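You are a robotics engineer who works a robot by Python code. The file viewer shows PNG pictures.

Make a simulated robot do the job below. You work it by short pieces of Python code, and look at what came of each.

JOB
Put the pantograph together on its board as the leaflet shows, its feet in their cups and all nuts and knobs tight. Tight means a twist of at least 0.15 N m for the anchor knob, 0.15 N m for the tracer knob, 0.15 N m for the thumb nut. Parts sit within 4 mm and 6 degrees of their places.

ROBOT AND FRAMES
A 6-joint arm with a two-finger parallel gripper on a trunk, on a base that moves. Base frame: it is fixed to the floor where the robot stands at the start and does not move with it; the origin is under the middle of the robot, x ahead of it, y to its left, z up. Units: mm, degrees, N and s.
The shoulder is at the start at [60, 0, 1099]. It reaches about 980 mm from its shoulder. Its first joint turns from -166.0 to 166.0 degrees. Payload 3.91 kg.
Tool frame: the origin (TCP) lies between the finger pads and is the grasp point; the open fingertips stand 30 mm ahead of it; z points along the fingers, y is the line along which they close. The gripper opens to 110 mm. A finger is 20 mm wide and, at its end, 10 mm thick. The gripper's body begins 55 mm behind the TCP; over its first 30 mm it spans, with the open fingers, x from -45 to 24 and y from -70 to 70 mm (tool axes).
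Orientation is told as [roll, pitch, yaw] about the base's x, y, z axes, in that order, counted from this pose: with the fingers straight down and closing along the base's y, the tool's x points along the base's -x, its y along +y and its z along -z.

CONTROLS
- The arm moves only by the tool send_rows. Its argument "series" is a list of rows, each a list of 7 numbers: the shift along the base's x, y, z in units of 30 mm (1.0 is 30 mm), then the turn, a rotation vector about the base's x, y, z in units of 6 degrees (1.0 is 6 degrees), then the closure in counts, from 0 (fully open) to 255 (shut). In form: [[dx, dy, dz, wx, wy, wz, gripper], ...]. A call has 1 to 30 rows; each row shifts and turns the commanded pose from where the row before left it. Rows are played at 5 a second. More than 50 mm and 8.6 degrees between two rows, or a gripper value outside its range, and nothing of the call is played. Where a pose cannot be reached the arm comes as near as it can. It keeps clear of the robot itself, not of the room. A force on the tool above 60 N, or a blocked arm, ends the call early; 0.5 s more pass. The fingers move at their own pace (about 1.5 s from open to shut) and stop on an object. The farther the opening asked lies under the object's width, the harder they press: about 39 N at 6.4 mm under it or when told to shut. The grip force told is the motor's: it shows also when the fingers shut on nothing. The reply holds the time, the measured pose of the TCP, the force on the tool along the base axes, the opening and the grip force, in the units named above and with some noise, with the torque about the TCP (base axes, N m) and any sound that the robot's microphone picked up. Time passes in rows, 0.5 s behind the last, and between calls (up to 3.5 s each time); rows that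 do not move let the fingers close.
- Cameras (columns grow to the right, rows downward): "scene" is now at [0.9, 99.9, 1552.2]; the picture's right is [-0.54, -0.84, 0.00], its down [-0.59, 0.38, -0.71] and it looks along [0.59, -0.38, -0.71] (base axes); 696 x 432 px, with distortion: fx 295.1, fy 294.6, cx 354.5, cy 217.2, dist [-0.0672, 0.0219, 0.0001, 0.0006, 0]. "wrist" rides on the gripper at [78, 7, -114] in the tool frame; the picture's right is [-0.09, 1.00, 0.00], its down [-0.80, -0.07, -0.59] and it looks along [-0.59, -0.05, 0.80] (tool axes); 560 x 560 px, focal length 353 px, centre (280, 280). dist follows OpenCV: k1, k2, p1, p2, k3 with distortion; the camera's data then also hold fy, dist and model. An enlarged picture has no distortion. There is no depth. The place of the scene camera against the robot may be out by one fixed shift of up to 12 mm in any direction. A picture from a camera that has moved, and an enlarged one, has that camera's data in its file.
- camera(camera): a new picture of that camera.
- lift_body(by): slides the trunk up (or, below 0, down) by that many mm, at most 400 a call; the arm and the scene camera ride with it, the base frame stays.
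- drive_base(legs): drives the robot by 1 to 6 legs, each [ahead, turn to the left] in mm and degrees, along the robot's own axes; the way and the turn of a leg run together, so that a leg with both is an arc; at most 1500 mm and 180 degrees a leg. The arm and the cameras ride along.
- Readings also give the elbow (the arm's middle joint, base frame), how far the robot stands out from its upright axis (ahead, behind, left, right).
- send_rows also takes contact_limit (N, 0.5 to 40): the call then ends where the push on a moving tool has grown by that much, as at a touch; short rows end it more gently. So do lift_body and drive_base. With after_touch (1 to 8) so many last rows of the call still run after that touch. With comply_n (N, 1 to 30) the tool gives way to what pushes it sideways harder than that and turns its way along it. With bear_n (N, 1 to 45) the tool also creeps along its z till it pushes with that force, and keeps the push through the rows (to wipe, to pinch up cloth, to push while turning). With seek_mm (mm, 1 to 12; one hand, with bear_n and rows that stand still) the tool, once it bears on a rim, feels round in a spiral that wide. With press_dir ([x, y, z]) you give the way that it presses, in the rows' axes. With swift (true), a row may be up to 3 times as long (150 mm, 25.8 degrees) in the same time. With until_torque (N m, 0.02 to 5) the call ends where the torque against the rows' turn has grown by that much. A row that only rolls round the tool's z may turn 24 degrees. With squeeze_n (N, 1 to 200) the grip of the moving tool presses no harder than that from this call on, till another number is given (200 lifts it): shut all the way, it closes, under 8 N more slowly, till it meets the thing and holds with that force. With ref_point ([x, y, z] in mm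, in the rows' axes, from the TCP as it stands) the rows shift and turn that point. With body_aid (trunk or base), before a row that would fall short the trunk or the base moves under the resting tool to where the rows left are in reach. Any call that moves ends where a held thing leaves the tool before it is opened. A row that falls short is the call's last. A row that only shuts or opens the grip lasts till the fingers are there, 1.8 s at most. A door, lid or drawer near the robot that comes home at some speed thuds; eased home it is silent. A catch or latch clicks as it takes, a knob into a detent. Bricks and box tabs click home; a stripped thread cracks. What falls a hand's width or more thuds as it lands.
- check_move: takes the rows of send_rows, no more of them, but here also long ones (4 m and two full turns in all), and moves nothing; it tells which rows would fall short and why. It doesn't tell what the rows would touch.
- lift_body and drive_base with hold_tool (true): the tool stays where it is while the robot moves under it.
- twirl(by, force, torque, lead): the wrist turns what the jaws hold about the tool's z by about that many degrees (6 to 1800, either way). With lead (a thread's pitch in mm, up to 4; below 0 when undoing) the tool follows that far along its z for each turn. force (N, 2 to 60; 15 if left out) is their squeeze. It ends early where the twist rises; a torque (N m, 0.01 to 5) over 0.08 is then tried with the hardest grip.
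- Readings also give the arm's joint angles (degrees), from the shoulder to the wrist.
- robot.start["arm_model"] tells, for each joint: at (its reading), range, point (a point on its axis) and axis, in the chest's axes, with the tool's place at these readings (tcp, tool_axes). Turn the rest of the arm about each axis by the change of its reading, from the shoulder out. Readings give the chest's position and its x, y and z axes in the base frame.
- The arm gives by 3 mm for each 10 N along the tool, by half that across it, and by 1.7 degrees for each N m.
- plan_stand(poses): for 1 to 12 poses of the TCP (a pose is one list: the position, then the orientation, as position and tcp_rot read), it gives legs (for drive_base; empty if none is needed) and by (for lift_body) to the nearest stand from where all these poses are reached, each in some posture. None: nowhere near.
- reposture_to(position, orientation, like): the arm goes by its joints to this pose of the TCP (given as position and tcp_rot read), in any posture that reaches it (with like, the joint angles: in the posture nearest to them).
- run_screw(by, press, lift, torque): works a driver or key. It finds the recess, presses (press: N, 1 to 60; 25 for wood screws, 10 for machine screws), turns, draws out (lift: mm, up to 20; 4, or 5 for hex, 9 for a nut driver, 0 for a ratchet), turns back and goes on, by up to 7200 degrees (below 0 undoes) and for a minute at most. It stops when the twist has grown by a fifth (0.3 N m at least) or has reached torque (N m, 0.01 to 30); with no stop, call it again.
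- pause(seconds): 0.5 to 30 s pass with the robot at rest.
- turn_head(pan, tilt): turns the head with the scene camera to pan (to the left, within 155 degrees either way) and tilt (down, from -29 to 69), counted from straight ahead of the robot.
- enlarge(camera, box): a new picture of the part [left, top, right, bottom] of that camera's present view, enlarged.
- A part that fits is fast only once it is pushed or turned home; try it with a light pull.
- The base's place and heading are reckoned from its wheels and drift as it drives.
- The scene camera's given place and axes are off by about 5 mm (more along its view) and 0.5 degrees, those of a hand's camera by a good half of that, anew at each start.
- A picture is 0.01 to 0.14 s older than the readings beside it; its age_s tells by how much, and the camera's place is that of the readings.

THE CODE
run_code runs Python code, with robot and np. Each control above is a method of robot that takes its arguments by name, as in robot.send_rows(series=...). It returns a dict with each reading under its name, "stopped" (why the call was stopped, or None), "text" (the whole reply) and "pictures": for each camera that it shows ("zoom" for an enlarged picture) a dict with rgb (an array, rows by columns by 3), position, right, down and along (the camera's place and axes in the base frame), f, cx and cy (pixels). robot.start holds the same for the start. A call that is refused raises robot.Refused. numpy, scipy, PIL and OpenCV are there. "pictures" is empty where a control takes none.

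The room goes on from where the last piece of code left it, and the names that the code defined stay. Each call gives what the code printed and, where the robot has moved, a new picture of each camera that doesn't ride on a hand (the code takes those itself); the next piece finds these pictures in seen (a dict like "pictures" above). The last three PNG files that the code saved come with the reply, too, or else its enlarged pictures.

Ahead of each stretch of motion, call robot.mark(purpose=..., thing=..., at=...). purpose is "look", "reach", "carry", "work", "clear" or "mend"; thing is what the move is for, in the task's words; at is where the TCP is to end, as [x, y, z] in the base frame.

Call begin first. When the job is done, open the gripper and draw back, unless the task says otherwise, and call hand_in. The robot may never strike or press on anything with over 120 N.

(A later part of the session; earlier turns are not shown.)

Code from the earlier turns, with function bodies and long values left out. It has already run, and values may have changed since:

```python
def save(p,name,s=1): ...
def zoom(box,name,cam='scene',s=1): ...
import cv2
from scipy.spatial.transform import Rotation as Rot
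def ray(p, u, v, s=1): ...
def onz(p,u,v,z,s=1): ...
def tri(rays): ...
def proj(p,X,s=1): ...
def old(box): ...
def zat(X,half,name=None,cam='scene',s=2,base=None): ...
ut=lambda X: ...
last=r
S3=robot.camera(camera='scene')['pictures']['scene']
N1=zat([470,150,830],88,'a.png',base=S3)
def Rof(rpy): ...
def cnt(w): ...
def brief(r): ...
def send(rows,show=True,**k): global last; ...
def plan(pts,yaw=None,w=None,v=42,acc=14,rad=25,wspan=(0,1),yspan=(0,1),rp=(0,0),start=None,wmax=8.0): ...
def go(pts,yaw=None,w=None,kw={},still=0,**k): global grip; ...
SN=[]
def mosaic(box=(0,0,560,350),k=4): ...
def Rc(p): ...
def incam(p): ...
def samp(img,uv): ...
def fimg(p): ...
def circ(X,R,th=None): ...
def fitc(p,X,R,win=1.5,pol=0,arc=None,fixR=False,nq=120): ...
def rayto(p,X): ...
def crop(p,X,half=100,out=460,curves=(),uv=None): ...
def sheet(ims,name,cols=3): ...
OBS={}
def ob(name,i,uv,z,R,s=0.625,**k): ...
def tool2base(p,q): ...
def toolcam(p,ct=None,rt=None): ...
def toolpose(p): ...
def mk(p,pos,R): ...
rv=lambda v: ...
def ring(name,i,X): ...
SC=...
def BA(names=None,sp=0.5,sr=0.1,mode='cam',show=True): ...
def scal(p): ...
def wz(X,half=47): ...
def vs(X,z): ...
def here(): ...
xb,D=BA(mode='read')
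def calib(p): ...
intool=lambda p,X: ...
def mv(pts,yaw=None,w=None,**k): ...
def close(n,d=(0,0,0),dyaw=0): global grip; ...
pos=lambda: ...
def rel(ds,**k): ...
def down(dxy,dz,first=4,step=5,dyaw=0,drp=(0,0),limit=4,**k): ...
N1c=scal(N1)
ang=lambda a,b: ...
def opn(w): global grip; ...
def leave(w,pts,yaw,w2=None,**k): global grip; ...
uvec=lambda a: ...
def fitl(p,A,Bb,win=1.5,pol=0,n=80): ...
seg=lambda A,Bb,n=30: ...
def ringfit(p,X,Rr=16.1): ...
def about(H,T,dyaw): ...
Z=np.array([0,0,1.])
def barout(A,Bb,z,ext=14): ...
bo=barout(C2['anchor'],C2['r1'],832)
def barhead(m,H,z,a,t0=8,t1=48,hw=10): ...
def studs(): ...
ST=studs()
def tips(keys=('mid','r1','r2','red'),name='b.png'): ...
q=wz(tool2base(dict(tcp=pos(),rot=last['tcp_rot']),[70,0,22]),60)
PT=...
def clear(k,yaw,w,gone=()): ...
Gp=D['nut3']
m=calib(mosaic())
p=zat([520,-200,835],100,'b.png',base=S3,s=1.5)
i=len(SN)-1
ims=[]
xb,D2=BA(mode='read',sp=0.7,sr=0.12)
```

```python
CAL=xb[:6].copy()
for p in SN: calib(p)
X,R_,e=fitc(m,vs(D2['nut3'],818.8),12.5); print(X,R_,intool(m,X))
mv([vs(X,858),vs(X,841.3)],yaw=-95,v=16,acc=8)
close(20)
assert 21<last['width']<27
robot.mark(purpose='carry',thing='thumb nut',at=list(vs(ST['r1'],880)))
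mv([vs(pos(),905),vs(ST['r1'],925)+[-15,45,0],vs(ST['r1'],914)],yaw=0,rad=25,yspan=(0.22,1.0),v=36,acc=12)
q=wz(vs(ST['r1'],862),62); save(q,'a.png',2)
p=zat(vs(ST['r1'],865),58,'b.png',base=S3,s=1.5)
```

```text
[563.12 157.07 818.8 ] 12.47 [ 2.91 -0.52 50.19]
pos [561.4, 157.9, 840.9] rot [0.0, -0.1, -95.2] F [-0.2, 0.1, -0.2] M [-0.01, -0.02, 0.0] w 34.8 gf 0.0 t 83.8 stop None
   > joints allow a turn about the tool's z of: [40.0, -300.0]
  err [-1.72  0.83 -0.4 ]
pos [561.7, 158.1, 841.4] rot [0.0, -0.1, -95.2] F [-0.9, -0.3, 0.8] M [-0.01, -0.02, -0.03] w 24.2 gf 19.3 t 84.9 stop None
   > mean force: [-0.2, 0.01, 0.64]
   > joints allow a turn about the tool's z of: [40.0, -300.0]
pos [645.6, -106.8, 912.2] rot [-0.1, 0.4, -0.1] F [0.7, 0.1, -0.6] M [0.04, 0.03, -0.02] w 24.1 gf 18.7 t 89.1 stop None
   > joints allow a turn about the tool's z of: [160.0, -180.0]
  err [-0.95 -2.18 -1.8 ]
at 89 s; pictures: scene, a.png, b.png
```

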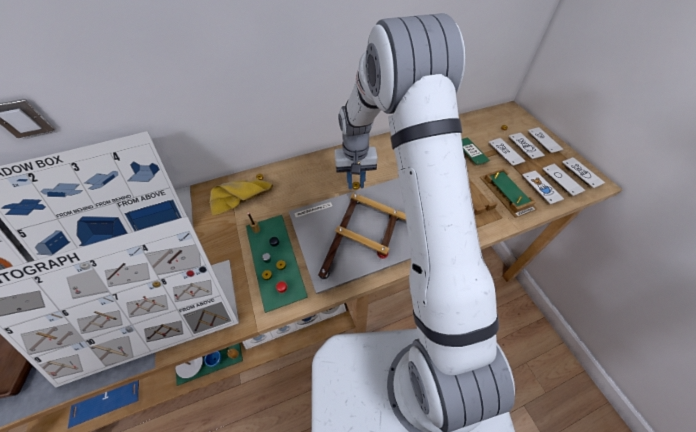

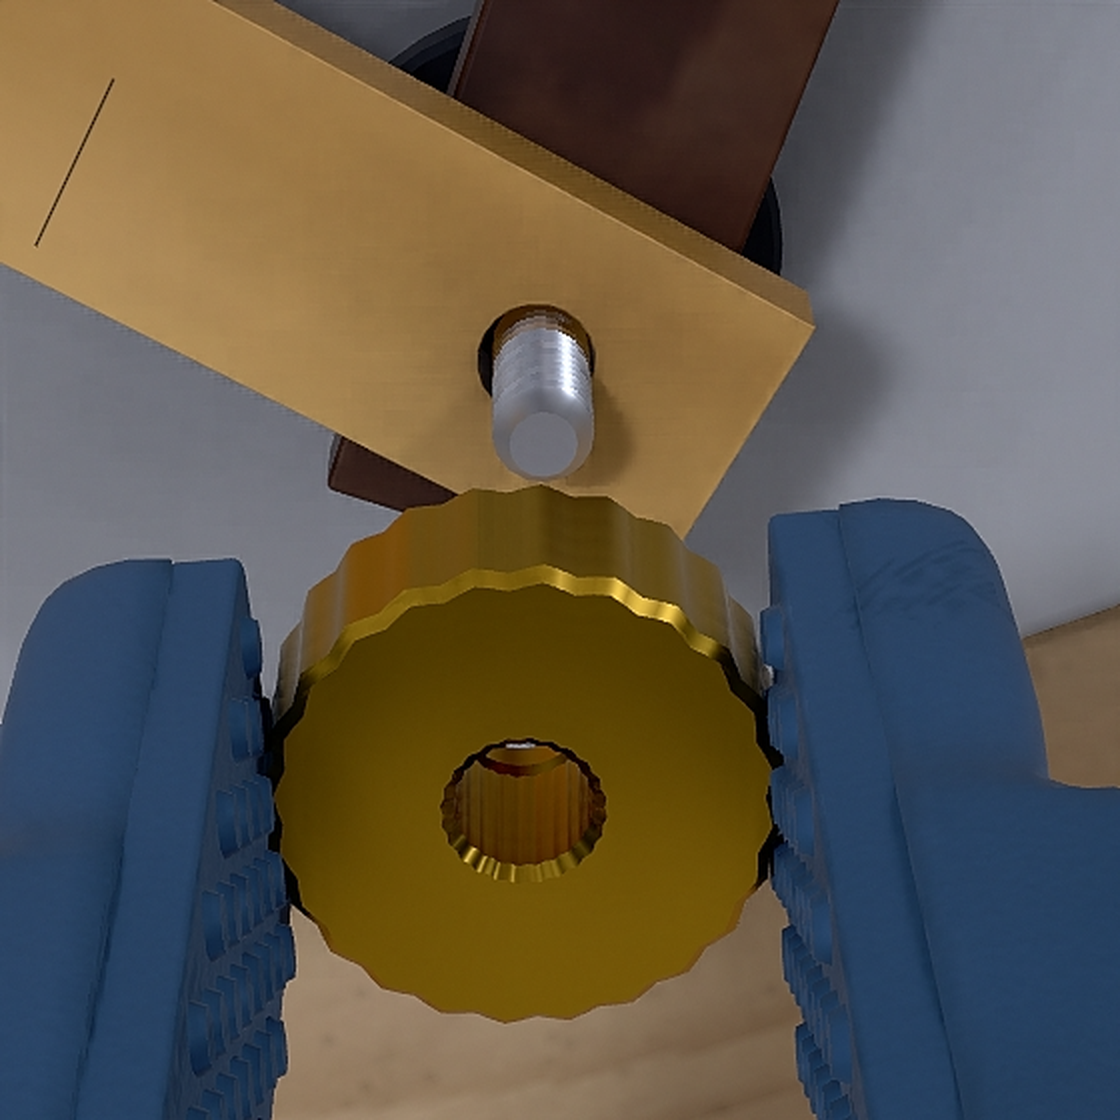

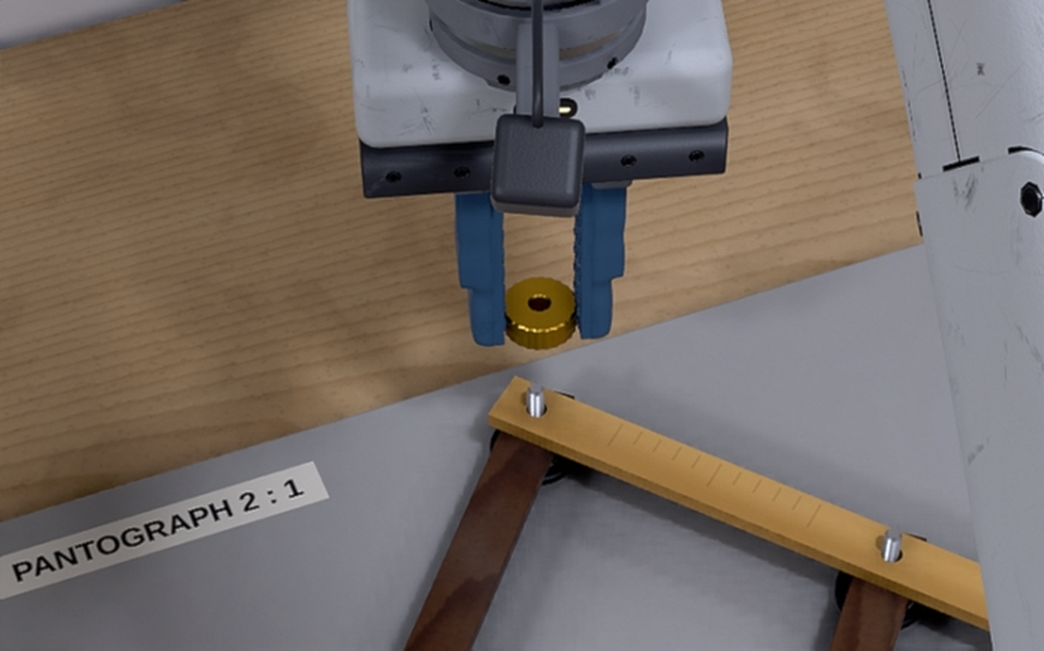

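```python
def held(q,zt,R_,**k):
    # fit in the tool's own frame (as if it stood level at the origin)
    t_=dict(q); t_['tcp']=np.zeros(3); t_['rot']=np.zeros(3); t_=calib(t_)
    X,Rr,e=fitc(t_,[0,0,-zt],R_,**k); return intool(t_,X),Rr,e
Nt,Rn,e=held(q,22.5,12.5,win=1.5,arc=[(0,60),(180,50)]); print('nut',Nt,Rn,e)
Nb,Rb,e=held(q,31,12.5,win=1.5,arc=[(180,50)],fixR=True); print('nut bottom',Nb,e)
T,Rt,e=fitc(q,onz(q,544,445,847.3,2),2.0,win=0.4); print('tip',T,Rt,e)
Hh,Rh,e=fitc(q,onz(q,537,358,837.5,2),3.55,win=0.5,pol=-1,arc=(180,100)); print('hole',Hh,Rh,e)
def edges(q,J,bars):
    """bars: (heading away from the joint, z, t0, t1); returns the crossing of the centre lines and the widths"""
    Aa=[];bb=[];ws=[];cv=[]
    for a,z,t0,t1 in bars:
        c=[]
        for sg in (1,-1):
            l=fitl(q,vs(J,z)+sg*9.95*uvec(a+90)+t0*uvec(a),vs(J,z)+sg*9.95*uvec(a+90)+t1*uvec(a),win=1.2,n=40); c.append(((l[0]+l[1])/2-J)@uvec(a+90)); cv.append(seg(l[0],l[1],12))
        Aa.append(uvec(a+90)[:2]); bb.append(np.mean(c)); ws.append(round(float(c[0]-c[1]),2))
    return J[:2]+np.linalg.lstsq(np.array(Aa),np.array(bb),rcond=None)[0],ws,cv
Jx,ws,cv=edges(q,T,[(-123.45,837.5,12,30),(156.45,831.5,14,22)]); print(Jx,ws)
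Nw=tool2base(q,[Nt[0],Nt[1],34]); print(Nw,T-Nw)
sheet([crop(q,T,160,out=680,curves=[circ(T,Rt),circ(Hh,Rh)]+cv),crop(q,tool2base(q,Nt),160,out=680,curves=[circ(tool2base(q,Nt),Rn)])],'a.png',2)
```

```text
nut [-1.38  0.01 22.5 ] 12.11 0.122
nut bottom [-0.67  0.1  31.  ] 0.111
tip [ 645.9  -105.28  847.3 ] 2.02 0.016
hole [ 644.56 -105.52  837.5 ] 3.61 0.015
[ 644.88 -104.95] [20.02, 20.04]
[ 646.74 -106.85  878.19] [ -0.84   1.57 -30.89]
at 89 s; pictures: a.png
```

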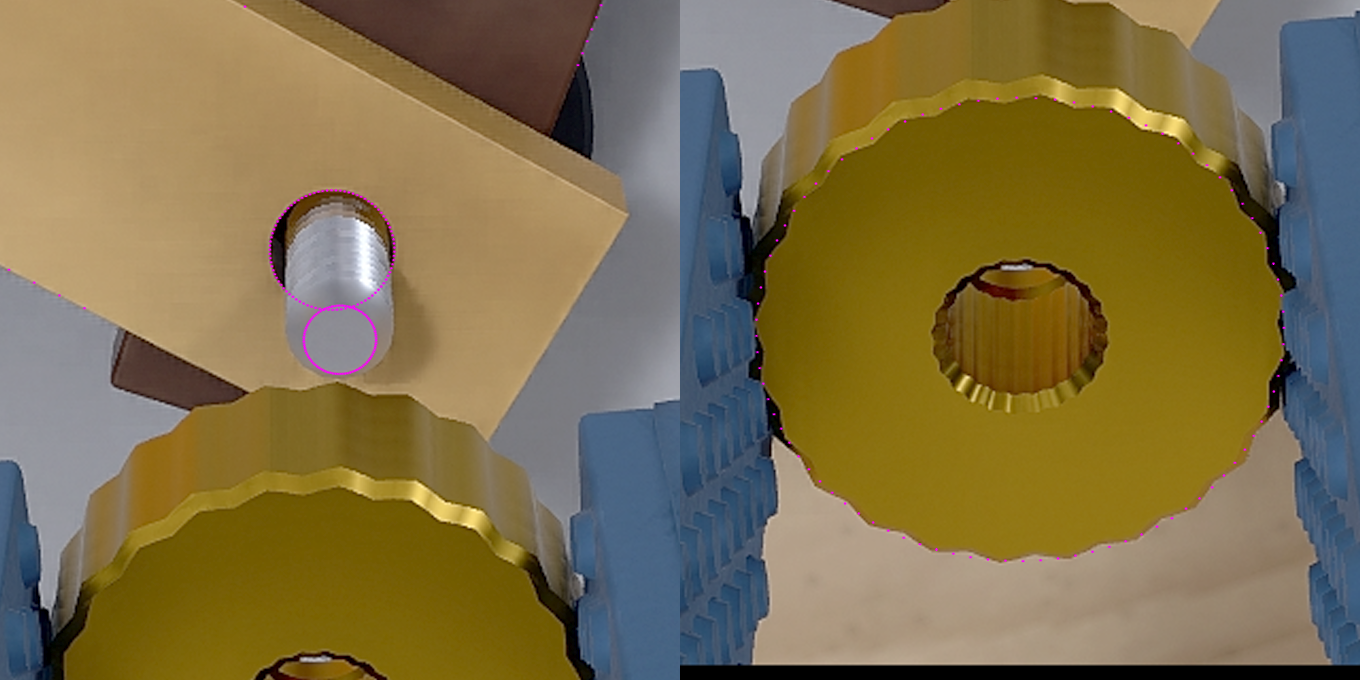

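```python
down((-0.7,1.55),40,first=5,limit=4,step=5)
def tl(v): return tool2base(dict(tcp=pos(),rot=last['tcp_rot']),v)
q=wz(tl([10,0,35]),70); save(q,'a.png',1.5)
p=zat(vs(ST['r1'],850),58,'b.png',base=S3,s=1.5)
print(edges(q,T,[(-123.45,837.5,16,34),(156.45,831.5,16,30)])[:2], held(q,22.5,12.1,win=1,arc=[(0,60),(180,50)]))
```

```text
pos [644.6, -105.0, 876.0] rot [-0.1, 0.4, -0.1] F [0.3, 0.2, 2.0] M [0.02, 0.03, 0.03] w 24.1 gf 18.5 t 91.6 stop stopped in row 10: the force on the tool changed by as much as was asked; the commanded pose now lies on the row's line, as far along as the tool got
   > joints allow a turn about the tool's z of: [160.0, -180.0]
   > stopped in row 10: the force on the tool changed by as much as was asked; the commanded pose now lies on the row's line, as far along as the tool got
(array([ 645.26, -104.95]), [20.14, 20.1]) (array([-1.07,  0.08, 22.5 ]), 12.54, 0.096)
at 92 s; pictures: scene, a.png, b.png
```

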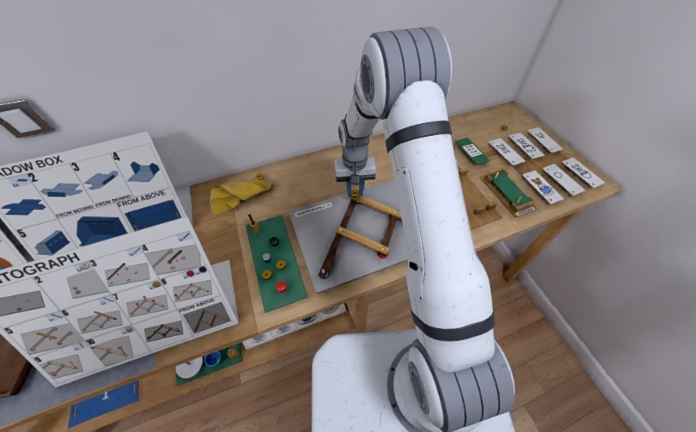

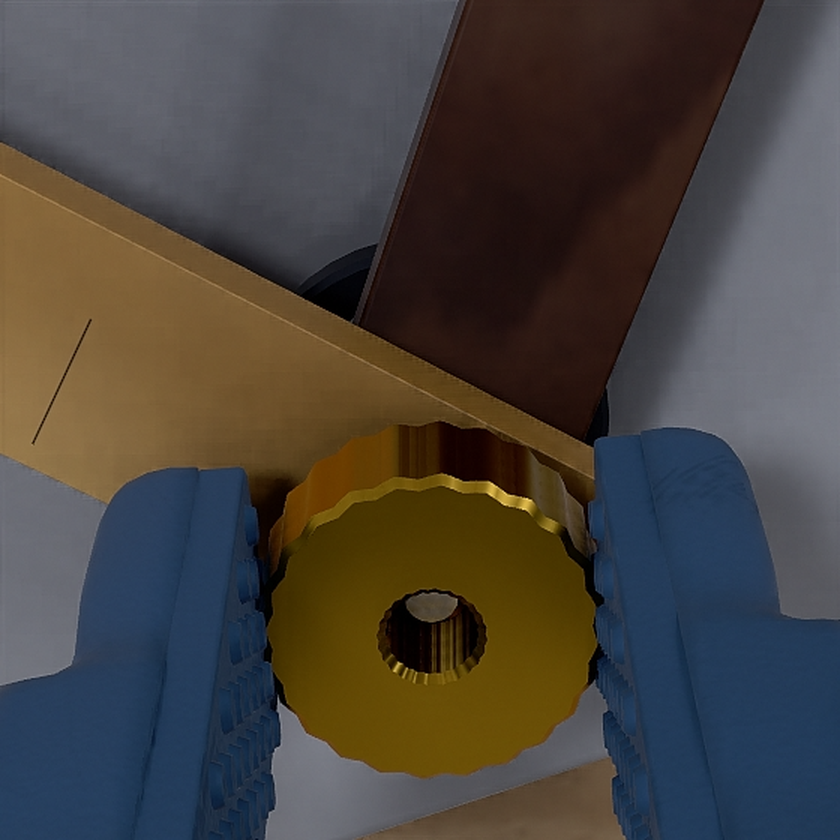

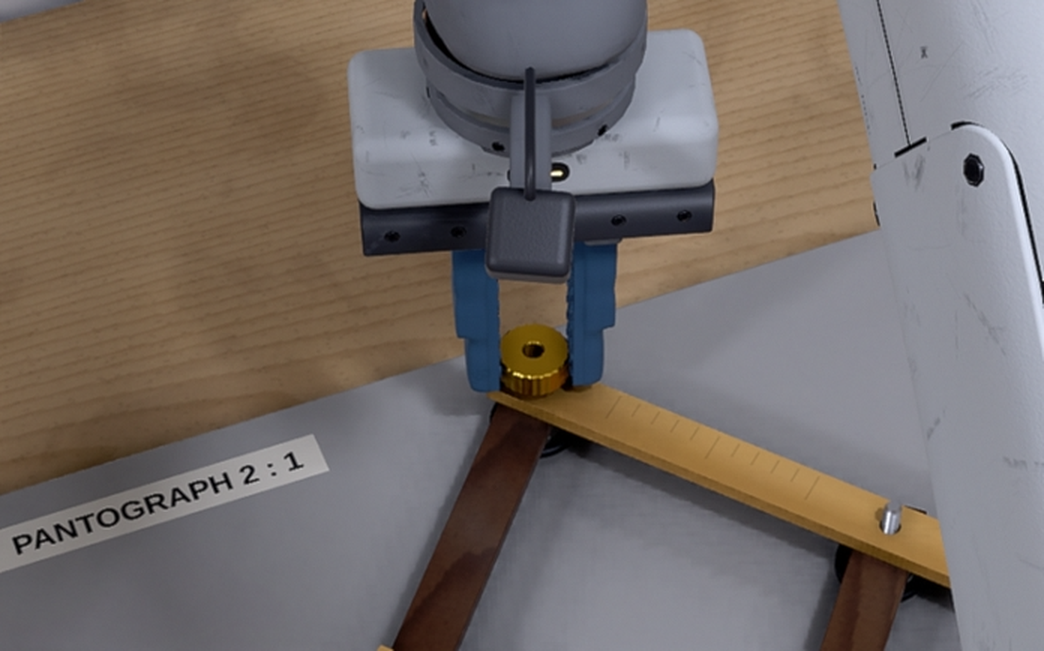

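```python
def nutz(k,z0=853,show=True):
    p=scal(zat(vs(ST[k],845),58,base=S3)); X,R_,e=fitc(p,vs(ST[k],z0),12.3,win=3,arc=[(0,70),(180,40)]); 
    Hn,Rh,e2=fitc(p,vs(ST[k],z0),3.8,win=2.5,pol=-1)
    print(k,'rim',tri([rayto(p,X),(ST[k],Z)]),R_,e,'hole',tri([rayto(p,Hn),(ST[k],Z)]),Rh,e2); return crop(p,vs(ST[k],840),70)
i0=nutz('r1')
robot.mark(purpose='work',thing='thumb nut',at=list(pos()-[0,0,3]))
last=robot.twirl(by=540,force=15,torque=0.24,lead=1.0); brief(last)
q=wz(tl([10,0,35]),70)
sheet([i0,nutz('r1',852),cv2.resize(q['rgb'],(460,460))],'a.png')
```

```text
r1 rim (array([ 646.57, -104.36,  852.77]), [0.27, 0.27]) 12.41 0.121 hole (array([ 646.59, -104.12,  853.35]), [0.5, 0.5]) 3.32 0.241
pos [647.6, -104.7, 874.3] rot [-0.3, 0.2, -0.1] F [-0.6, -0.3, 0.8] M [-0.01, -0.04, 0.04] w 37.5 gf 0.1 t 115.2 stop None
   > mean force: [-0.08, 0.11, -0.35]
   > fingers rolled: 540.0
   > strokes: 5
r1 rim (array([ 646.53, -104.74,  851.66]), [0.12, 0.12]) 12.35 0.14 hole (array([ 646.54, -104.69,  851.87]), [0.07, 0.07]) 3.26 0.134
at 115 s; pictures: scene, a.png
```

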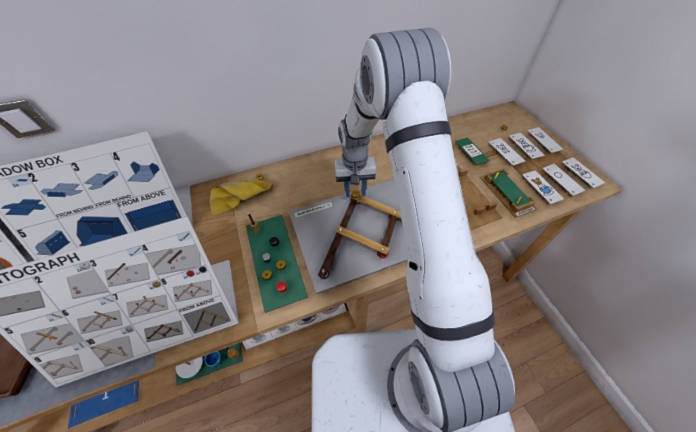

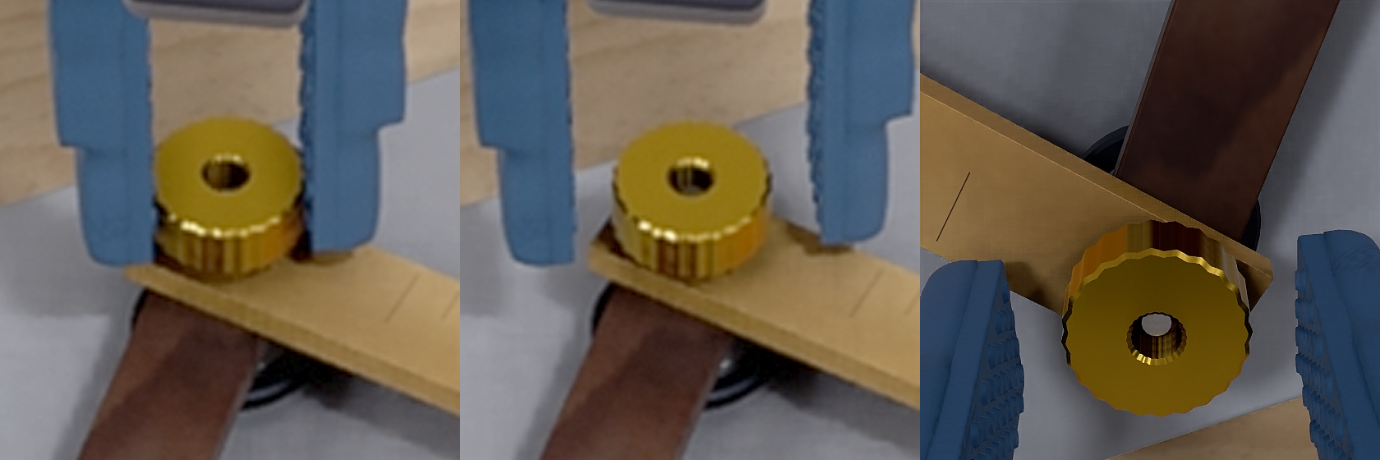

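```python
print(held(q,22.5,12.5,win=1,arc=[(0,60),(180,50)]))
last=robot.twirl(by=1300,force=15,torque=0.24,lead=1.0); brief(last)
q=wz(tl([10,0,35]),70)
sheet([nutz('r1',850),cv2.resize(q['rgb'],(460,460))],'a.png',2)
```

```text
(array([-0.  ,  0.18, 22.5 ]), 12.12, 0.113)
pos [649.9, -104.8, 871.5] rot [-0.2, 0.3, 60.5] F [-0.2, -0.1, 0.2] M [0.02, -0.01, 0.0] w 37.3 gf 0.0 t 150.5 stop the twist at the wrist rose to the torque asked for
   > mean force: [0.05, -0.02, 0.42]
   > fingers rolled: 595.0
   > strokes: 7
   > stopped: the twist at the wrist rose to the torque asked for
r1 rim (array([ 646.56, -104.45,  851.7 ]), [0.17, 0.17]) 12.76 0.262 hole (array([ 646.58, -104.23,  850.9 ]), [0.4, 0.4]) 4.32 0.155
at 151 s; pictures: scene, a.png
```

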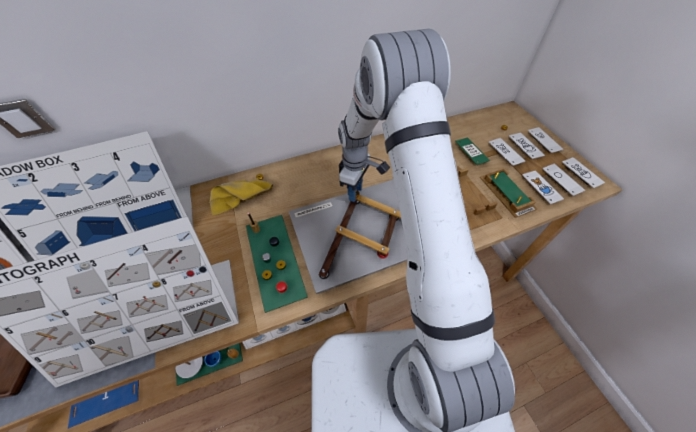

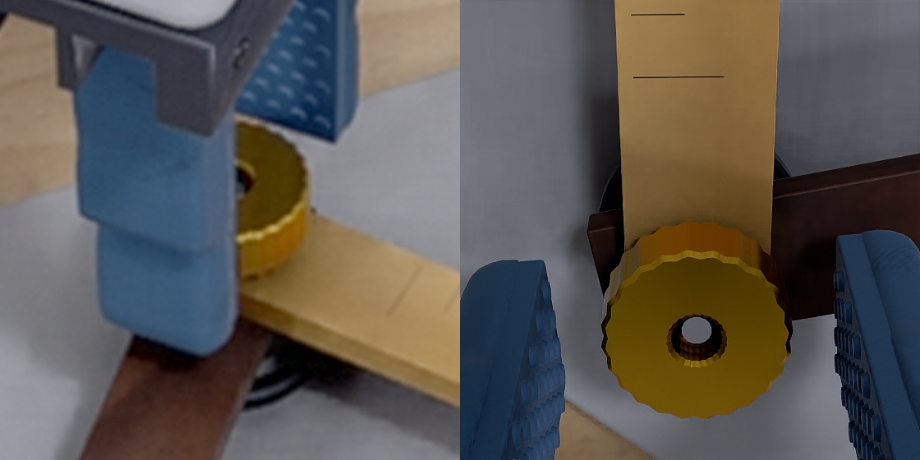

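```python
grip=cnt(37.3)
print(held(q,22.5,12.5,win=1.5,arc=[(0,60),(180,50)]))
def seek_from(Ptrue):
    # start the next plan from where the cameras put the tool
    return dict(position=np.array(Ptrue,float),tcp_rot=np.array([last['tcp_rot'][0]*0.5,last['tcp_rot'][1]*0.5,last['tcp_rot'][2]]))
Gp=D2['nut1']
robot.mark(purpose='reach',thing='thumb nut',at=list(vs(Gp,841.5)))
st=seek_from(vs(ST['r1'],872.3))
mv([vs(st['position'],915),vs(Gp,915),vs(Gp,868)],yaw=55,rad=25,yspan=(0.12,0.85),start=st)
q=wz(Gp,75); save(q,'a.png',1.5)
X,R_,e=fitc(q,vs(Gp,818.8),12.5,win=3); print(X,R_,e,intool(q,X))
p=zat(vs(Gp,960),110,'b.png',base=S3,s=1.5)
```

```text
(array([-0.32,  0.08, 22.5 ]), 12.18, 0.116)
pos [413.0, 158.4, 868.3] rot [0.0, 0.1, 54.9] F [0.2, 0.3, 0.0] M [0.05, 0.02, 0.0] w 37.3 gf 0.2 t 153.5 stop None
   > joints allow a turn about the tool's z of: [180.0, -160.0]
  err [2.93 0.94 0.3 ]
[410.82 156.81 818.8 ] 12.34 0.122 [ 2.47  0.87 49.5 ]
at 153 s; pictures: scene, a.png, b.png
```

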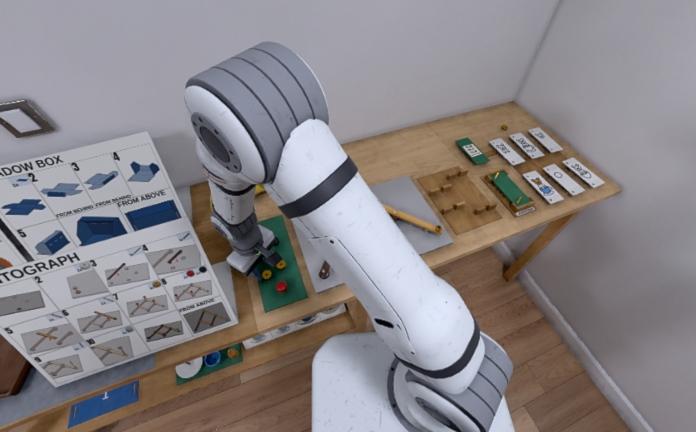

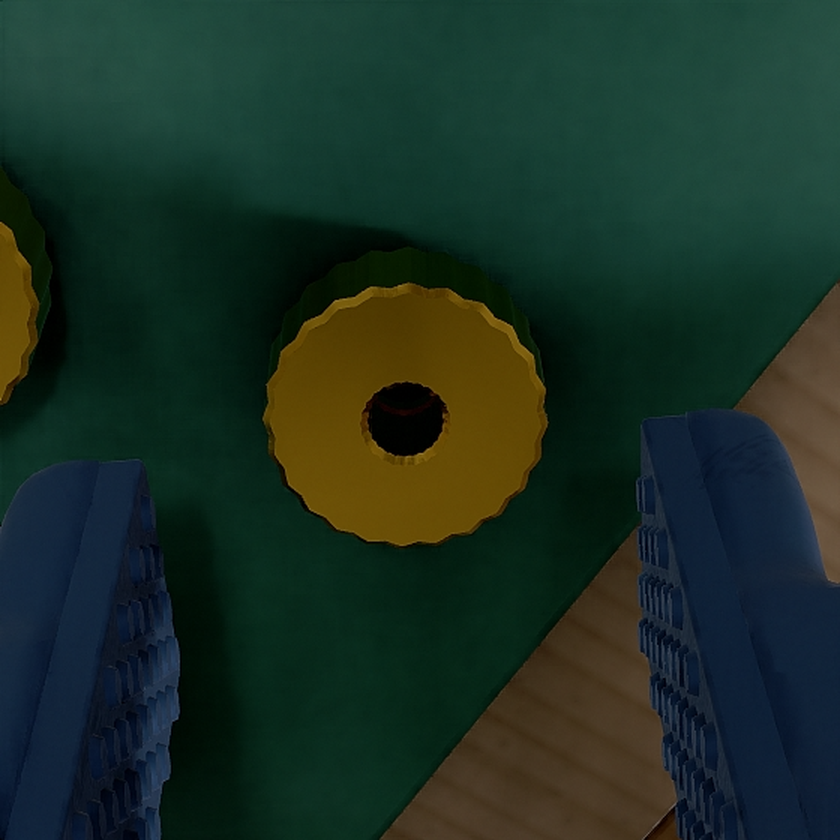

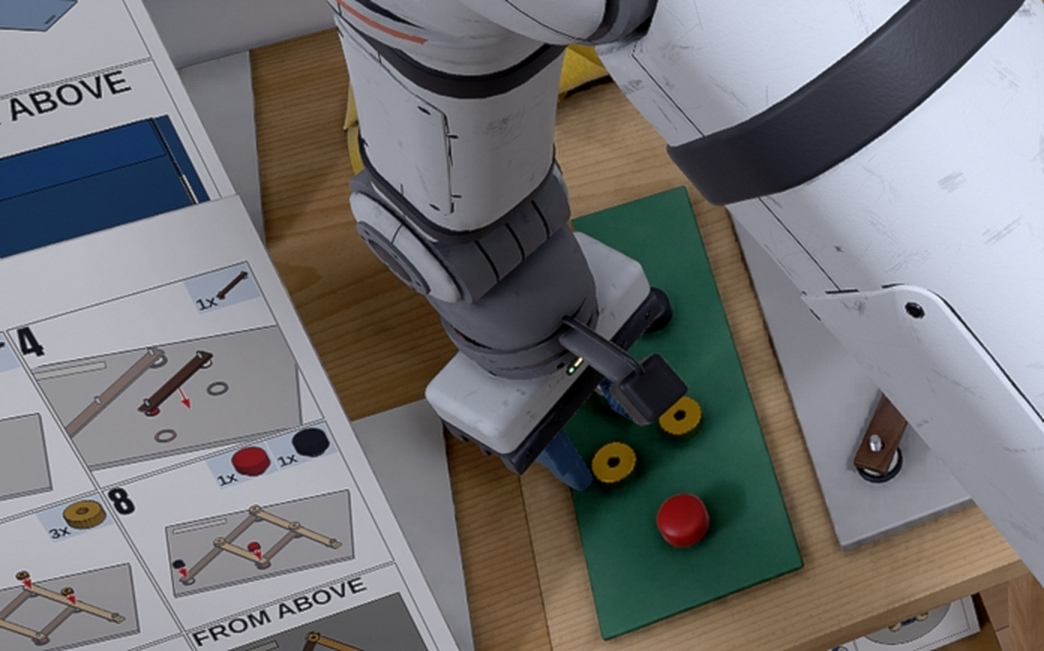

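```python
X=onz(q,*proj(q,X),817.9)
mv([vs(X,858),vs(X,840.6)],yaw=55,v=16,acc=8)
close(20)
assert 21<last['width']<27
K='mid'
robot.mark(purpose='carry',thing='thumb nut',at=list(vs(ST[K],876)))
st=seek_from(vs(D2['nut1'],841.3))
mv([vs(st['position'],905),vs(ST[K],920)+[-18,35,0],vs(ST[K],913)],yaw=10,rad=25,yspan=(0.35,1.0),v=36,acc=12,start=st)
q=wz(vs(ST[K],858),66); save(q,'a.png',1.5)
def findtip(q,X,R_=2.0,span=4):
    # search for the stud's flat end
    img=fimg(q); best=None
    for dx in np.arange(-span,span+.01,0.2):
        for dy in np.arange(-span,span+.01,0.2):
            c=X+[dx,dy,0]; th=np.radians(np.arange(0,360,15))
            a_=samp(img,proj(q,circ(c,R_-0.25,th))); b_=samp(img,proj(q,circ(c,R_+0.25,th))); i_=samp(img,proj(q,circ(c,R_*0.5,th)))
            sc=np.minimum(np.abs(a_-b_).sum(1),40).mean()-1.5*np.vstack([a_,i_]).std(0).sum()
            if best is None or sc>best[0]: best=(sc,c)
    return fitc(q,best[1],R_,win=0.35)
T,Rt,e=findtip(q,vs(ST[K],847.3)); print('tip',T,Rt,e)
print('nut',held(q,22.5,12.1,win=1.5,arc=[(0,60),(180,50)]),held(q,31,12.5,win=1.5,arc=[(180,50)],fixR=True))
Jx,ws,cv=edges(q,T,[(-123.45,837.5,12,28),(156.45,831.5,15,26)]); print(Jx,ws)
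sheet([crop(q,T,100,curves=[circ(T,Rt)]+cv),nutz('r1',850)],'b.png',2)
```

```text
pos [410.1, 156.1, 841.9] rot [0.0, 0.1, 54.9] F [-0.2, -0.4, -0.3] M [-0.02, 0.0, 0.02] w 37.3 gf 0.2 t 154.7 stop None
   > joints allow a turn about the tool's z of: [180.0, -160.0]
  err [-0.97 -1.03  1.3 ]
pos [410.3, 156.3, 842.0] rot [0.0, 0.1, 54.9] F [0.5, 0.0, -0.1] M [0.02, -0.02, 0.02] w 24.1 gf 17.1 t 155.8 stop None
   > mean force: [-0.06, -0.19, -0.16]
   > joints allow a turn about the tool's z of: [180.0, -160.0]
pos [522.4, -51.3, 912.0] rot [-0.3, 0.3, 10.1] F [0.0, -0.7, 0.3] M [0.0, 0.03, 0.03] w 24.1 gf 18.0 t 158.5 stop None
   > joints allow a turn about the tool's z of: [160.0, -180.0]
  err [-0.37 -0.86 -1.  ]
tip [524.16 -52.28 847.3 ] 2.2 0.096
nut (array([-1.2 ,  0.08, 22.5 ]), 12.48, 0.116) (array([-1.12,  0.04, 31.  ]), 12.5, 0.114)
[524.26 -51.59] [21.42, 20.85]
r1 rim (array([ 646.55, -104.57,  846.35]), [0.05, 0.05]) 12.45 0.286 hole (array([ 646.55, -104.61,  850.84]), [0.01, 0.01]) 3.93 0.13
at 159 s; pictures: scene, a.png, b.png
```

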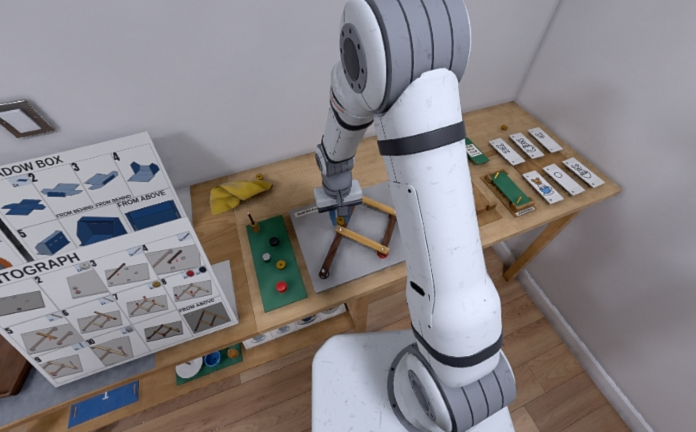

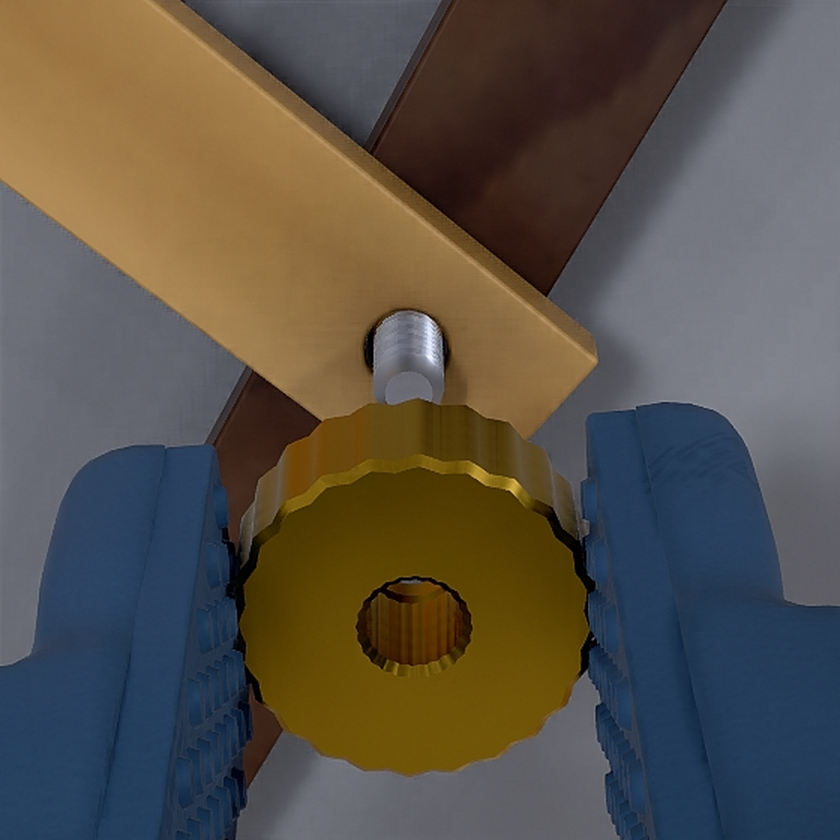

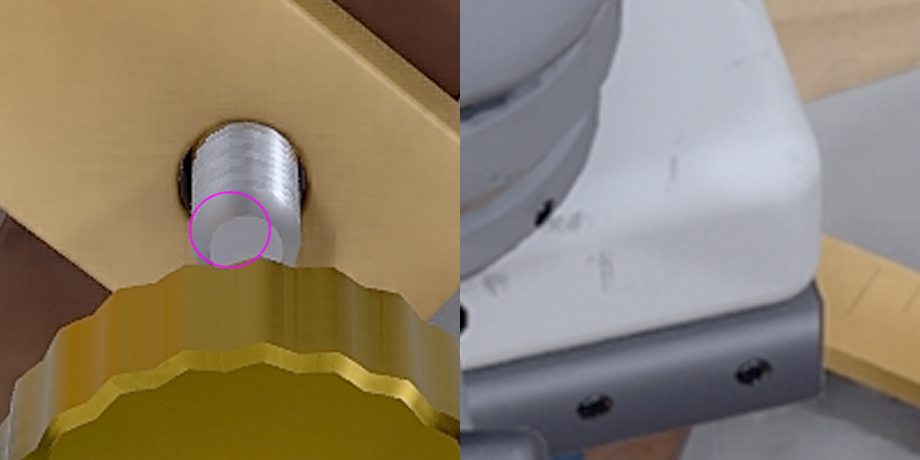

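```python
T,Rt,e=fitc(q,onz(q,409,393,847.3,1.5),2.0,win=0.35,arc=(180,100),fixR=True); print('tip',T,Rt,e)
Hh,Rh,e=fitc(q,onz(q,407,350,837.5,1.5),3.55,win=0.5,pol=-1,arc=(180,110)); print('hole',Hh,Rh,e)
Jx,ws,cv=edges(q,Hh,[(-123.45,837.5,12,28),(156.45,831.5,15,26)]); print(Jx,ws)
Nw=tool2base(q,[-1.15,0.06,34]); print(Nw,T-Nw)
sheet([crop(q,T,100,curves=[circ(T,Rt),circ(Hh,Rh)]+cv)],'b.png',1)
```

```text
tip [525.24 -51.28 847.3 ] 2.0 0.014
hole [525.41 -51.41 837.5 ] 3.85 0.038
[524.95 -51.88] [19.97, 20.84]
[523.38 -51.25 877.99] [  1.86  -0.03 -30.69]
at 159 s; pictures: b.png
```

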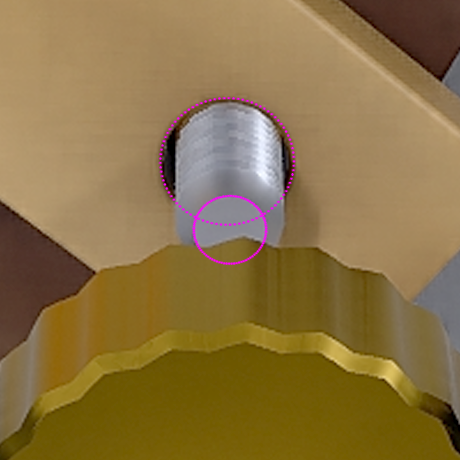

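```python
down((1.7,0.0),40,first=5,limit=4,step=5)
q=wz(tl([10,0,35]),70); i0=cv2.resize(q['rgb'],(460,460)); i1=nutz(K)
sheet([i0,i1],'a.png',2)
if pos()[2]<878.5:
    robot.mark(purpose='work',thing='thumb nut',at=list(pos()-[0,0,3]))
    last=robot.twirl(by=1600,force=15,torque=0.24,lead=1.0); brief(last); grip=cnt(last['width'])
    q=wz(tl([10,0,35]),70); print(held(q,22.5,12.5,win=1.5,arc=[(0,60),(180,50)]))
    sheet([i0,i1,cv2.resize(q['rgb'],(460,460))],'a.png')
```

```text
pos [525.2, -53.8, 884.2] rot [-0.4, 0.3, 10.2] F [0.3, 0.0, -0.3] M [0.04, -0.02, 0.01] w 23.8 gf 16.9 t 160.5 stop stopped in row 8: the force on the tool changed by as much as was asked; the commanded pose now lies on the row's line, as far along as the tool got
   > joints allow a turn about the tool's z of: [160.0, -180.0]
   > stopped in row 8: the force on the tool changed by as much as was asked; the commanded pose now lies on the row's line, as far along as the tool got
mid rim (array([522.76, -48.87, 853.05]), [1.57, 1.57]) 12.59 0.248 hole (array([522.77, -50.53, 854.57]), [0.09, 0.09]) 3.3 0.126
at 161 s; pictures: scene, a.png
```

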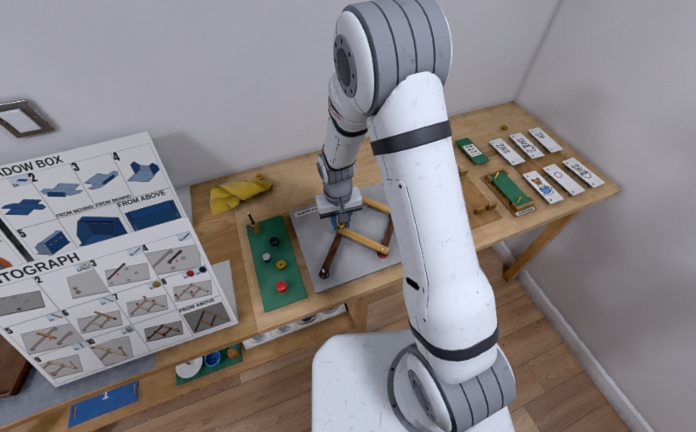

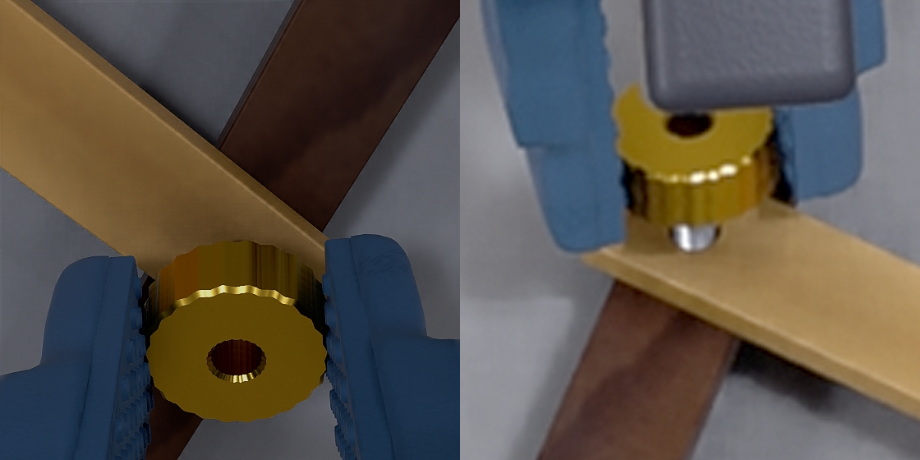

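```python
q=wz(tl([0,0,30]),47); q2=wz(tl([15,0,40]),75)
def toolview(q):
    t_=dict(q); t_['tcp']=np.zeros(3); t_['rot']=np.zeros(3); return calib(t_)
tq=toolview(q)   # axes here: x away from the camera, z up
def nutcurves(x):
    R=Rot.from_euler('y',x[3],degrees=True).as_matrix(); c=np.array(x[:3])
    th=lambda a,b:np.radians(np.arange(a,b,3))
    return [c+circ([0,0,0],12.0,th(0,360))@R.T,c+circ([0,0,-0.6],12.5,th(125,235))@R.T,c+circ([0,0,-9.2],12.5,th(125,235))@R.T,c+circ([0,0,0],4.0,th(0,360))@R.T]
def score(x,p):
    img=fimg(p); sc=0
    for c in nutcurves(x):
        uv=proj(p,c); tg=np.gradient(uv,axis=0); nn=np.stack([tg[:,1],-tg[:,0]],1); nn/=np.linalg.norm(nn,axis=1,keepdims=True)
        sc+=np.mean([np.sqrt(np.abs(samp(img,uv+k*nn)-samp(img,uv-k*nn)).sum(1)).mean() for k in (1.5,3,4.5)])
    return -sc
from scipy.optimize import minimize
res=[minimize(score,[x0,0,-22,t0_],args=(tq,),method='Nelder-Mead',options=dict(initial_simplex=np.array([x0,0,-22,t0_])+np.vstack([np.zeros(4),np.diag([.5,.3,.7,2])]),xatol=0.02,fatol=0.001)) for x0 in (1,2,3) for t0_ in (8,14,20)]
res.sort(key=lambda r:r.fun); print([(round(r.fun,2),r.x) for r in res[:4]]); xn=res[0].x
Jx2,ws,cv=edges(q2,Hh+[0,-1,0],[(-123.45,837.5,20,36),(156.45,831.5,17,30)]); Jx2,ws,cv=edges(q2,vs(Jx2,837.5),[(-123.45,837.5,20,36),(156.45,831.5,17,30)]); print(Jx2,ws,intool(q2,vs(Jx2,847.3)))
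p=scal(zat(vs(ST[K],845),58,base=S3)); print(fitc(p,vs(ST[K],837.7),3,win=2,pol=1,arc=(180,80),fixR=True))
sheet([crop(tq,[0,0,-26],200,out=680,curves=nutcurves(xn)),crop(q2,tl([15,0,40]),280,out=680,curves=cv)],'a.png',2)
```

```text
[(np.float64(-40.14), array([  1.84,  -0.07, -20.07,  14.57])), (np.float64(-40.14), array([  1.85,  -0.08, -20.1 ,  14.56])), (np.float64(-40.14), array([  1.85,  -0.07, -20.09,  14.56])), (np.float64(-40.14), array([  1.84,  -0.07, -20.08,  14.56]))]
[525.05 -53.74] [20.08, 21.02] [-0.05  0.35 36.9 ]
(array([523.8 , -50.85, 837.7 ]), 3.0, 0.071)
at 161 s; pictures: a.png
```

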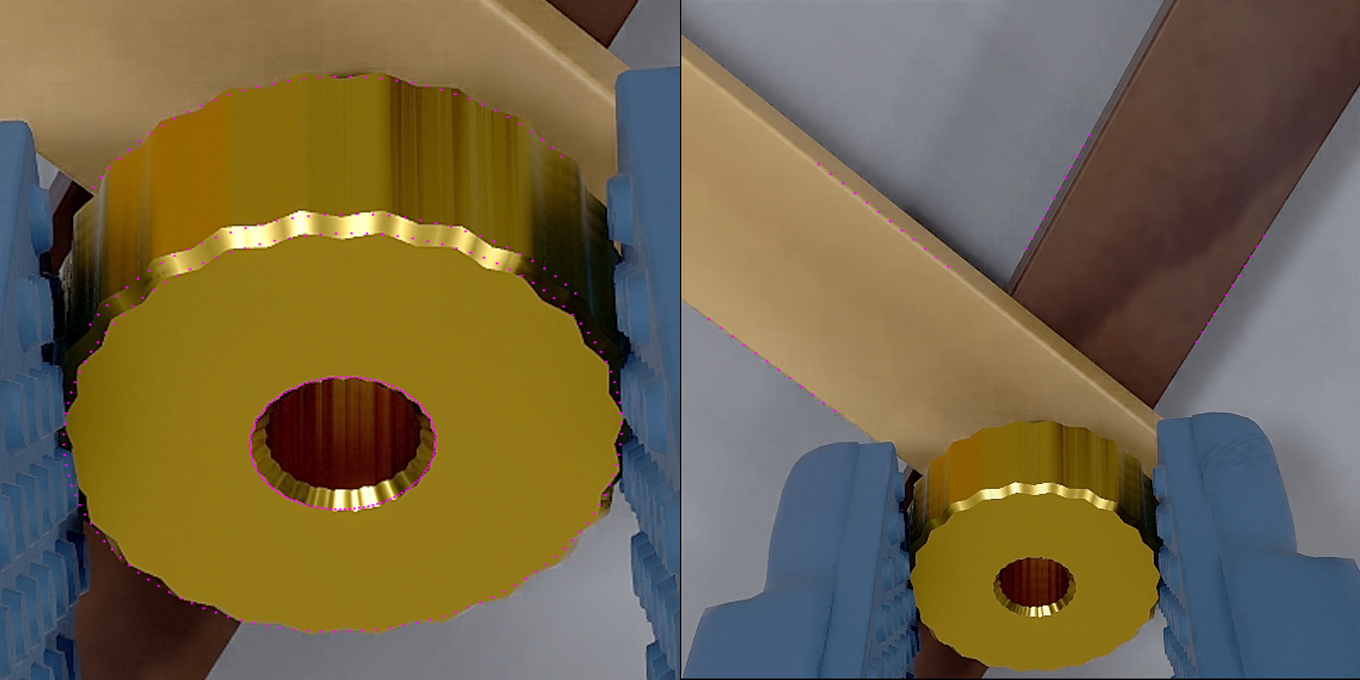

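```python
robot.mark(purpose='mend',thing='thumb nut',at=list(pos()+[-8,-1,2]))
yaw=last['tcp_rot'][2]; ax=uvec(yaw+90)
Rn=Rot.from_euler('y',xn[3],degrees=True).as_matrix()
mouth_l=np.array(xn[:3])+Rn@[0,0,-12.5]
ref=Rof(last['tcp_rot']).apply(mouth_l)
rows=[[0.4/30*f,0,3/30*f,*(ax*(-14.8*f)/6),255] for f in (0.25,0.5,0.25)]
send(rows,ref_point=[float(v) for v in ref],squeeze_n=30)
def nutpose(q,x0):
    tq=toolview(q); res=[minimize(score,np.array(x0)+d_,args=(tq,),method='Nelder-Mead',options=dict(initial_simplex=np.array(x0)+d_+np.vstack([np.zeros(4),np.diag([.5,.3,.7,2])]),xatol=0.02,fatol=0.001)) for d_ in ([0,0,0,0],[1,0,0,0],[-1,0,0,0],[0,0,1.5,2],[0,0,-1.5,-2])]
    b=min(res,key=lambda r:r.fun); print('nut pose',b.x,round(b.fun,1)); return b.x
q=wz(tl([3,0,36]),62); xn=nutpose(q,xn); save(q,'a.png',1.5)
p=scal(zat(vs(ST[K],845),58,base=S3)); p2=scal(zat(vs(ST['anchor'],830),58,base=S3))
print(fitc(p,vs(ST[K],837.7),3,win=2,pol=1,arc=(180,80),fixR=True)); print(fitc(p2,vs(ST['anchor'],831.7),3,win=2,pol=1,arc=(180,80),fixR=True),ST['anchor'])
sheet([crop(p,vs(ST[K],845),70),crop(p2,vs(ST['anchor'],825),60,curves=[bo])],'b.png',2)
```

```text
pos [516.8, -52.8, 887.3] rot [0.0, -14.9, 10.0] F [-0.4, 0.0, -0.3] M [0.0, 0.0, -0.02] w 23.3 gf 29.8 t 161.6 stop None
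   > joints allow a turn about the tool's z of: [140.0, -220.0]
nut pose [  1.99  -0.08 -20.33  14.43] -41.5
(array([523.64, -51.03, 837.7 ]), 3.0, 0.091)
(array([399.65,   3.57, 831.7 ]), 3.0, 0.056) [399.     3.78 831.7 ]
at 162 s; pictures: scene, a.png, b.png
```

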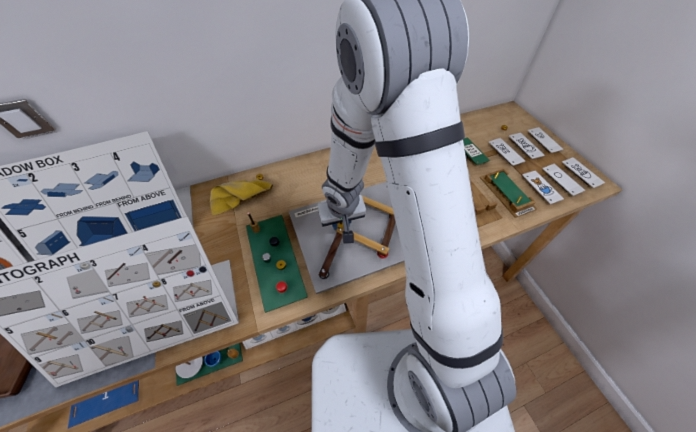

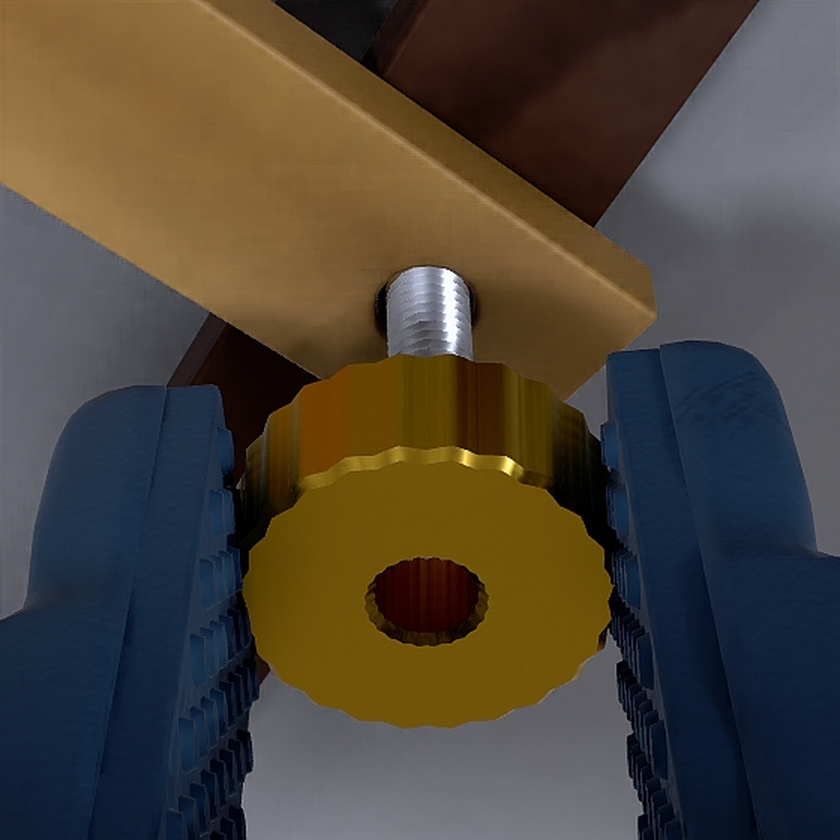

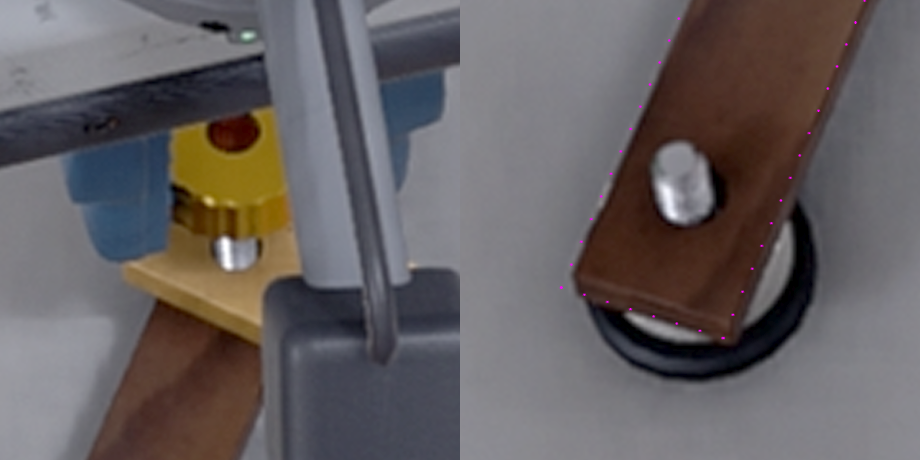

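```python
Ntop=pos()+Rof(last['tcp_rot']).apply(xn[:3]); print('nut top',Ntop)
Sb,_,e=fitc(q,onz(q,428,303,838.3,1.5),3,win=0.8,pol=1,arc=(180,80),fixR=True); print('stud',Sb,e)
Hh,Rh,e=fitc(q,Sb,3.7,win=0.5,pol=-1,arc=[(100,30),(-100,30),(180,20)]); print('hole',Hh,Rh,e)
Jx,ws,cv=edges(q,Sb,[(-123.45,838.3,10,28)]); print(Jx,ws)
qq=SN[-4]; print('earlier hover',qq['tcp'],edges(qq,np.array([525.2,-51.4,838.3]),[(-123.45,838.3,10,28)])[:2])
Hn,Rh,e=fitc(p,Ntop+[-1.5,0.5,0],4.0,win=1.5,pol=-1,arc=(180,110)); print('scene nut hole',Hn,Rh,e)
Hr,Rh,e=fitc(p,Ntop+[-1.5,0.5,-9.2],12.5,win=1.5,arc=(170,35),fixR=True,pol=-1); print('scene nut low rim',Hr,Rh,e)
m=calib(mosaic()); save(m,'a.png',0.5)
sheet([crop(q,Sb,100,curves=[circ(Sb,3),circ(Hh,3.7)]+cv),crop(p,Ntop-[0,0,8],50,curves=[circ(Hn,4)[::3],circ(Hr,12.5)[::2]])],'b.png',2)
```

```text
nut top [523.85 -51.64 868.16]
stud [523.2  -50.72 838.3 ] 0.036
hole [523.78 -50.67 838.3 ] 3.79 0.051
[523.49 -50.91] [19.88]
earlier hover [525.2 -53.8 884.2] (array([525.33, -51.49]), [21.62])
scene nut hole [523.99 -51.95 868.16] 3.8 0.034
scene nut low rim [523.99 -51.77 858.96] 12.5 0.06
snap 39 tile (560, 560, 3) 1413.1 1120.0 pos spread [0. 0. 0.]
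at 162 s; pictures: a.png, b.png
```

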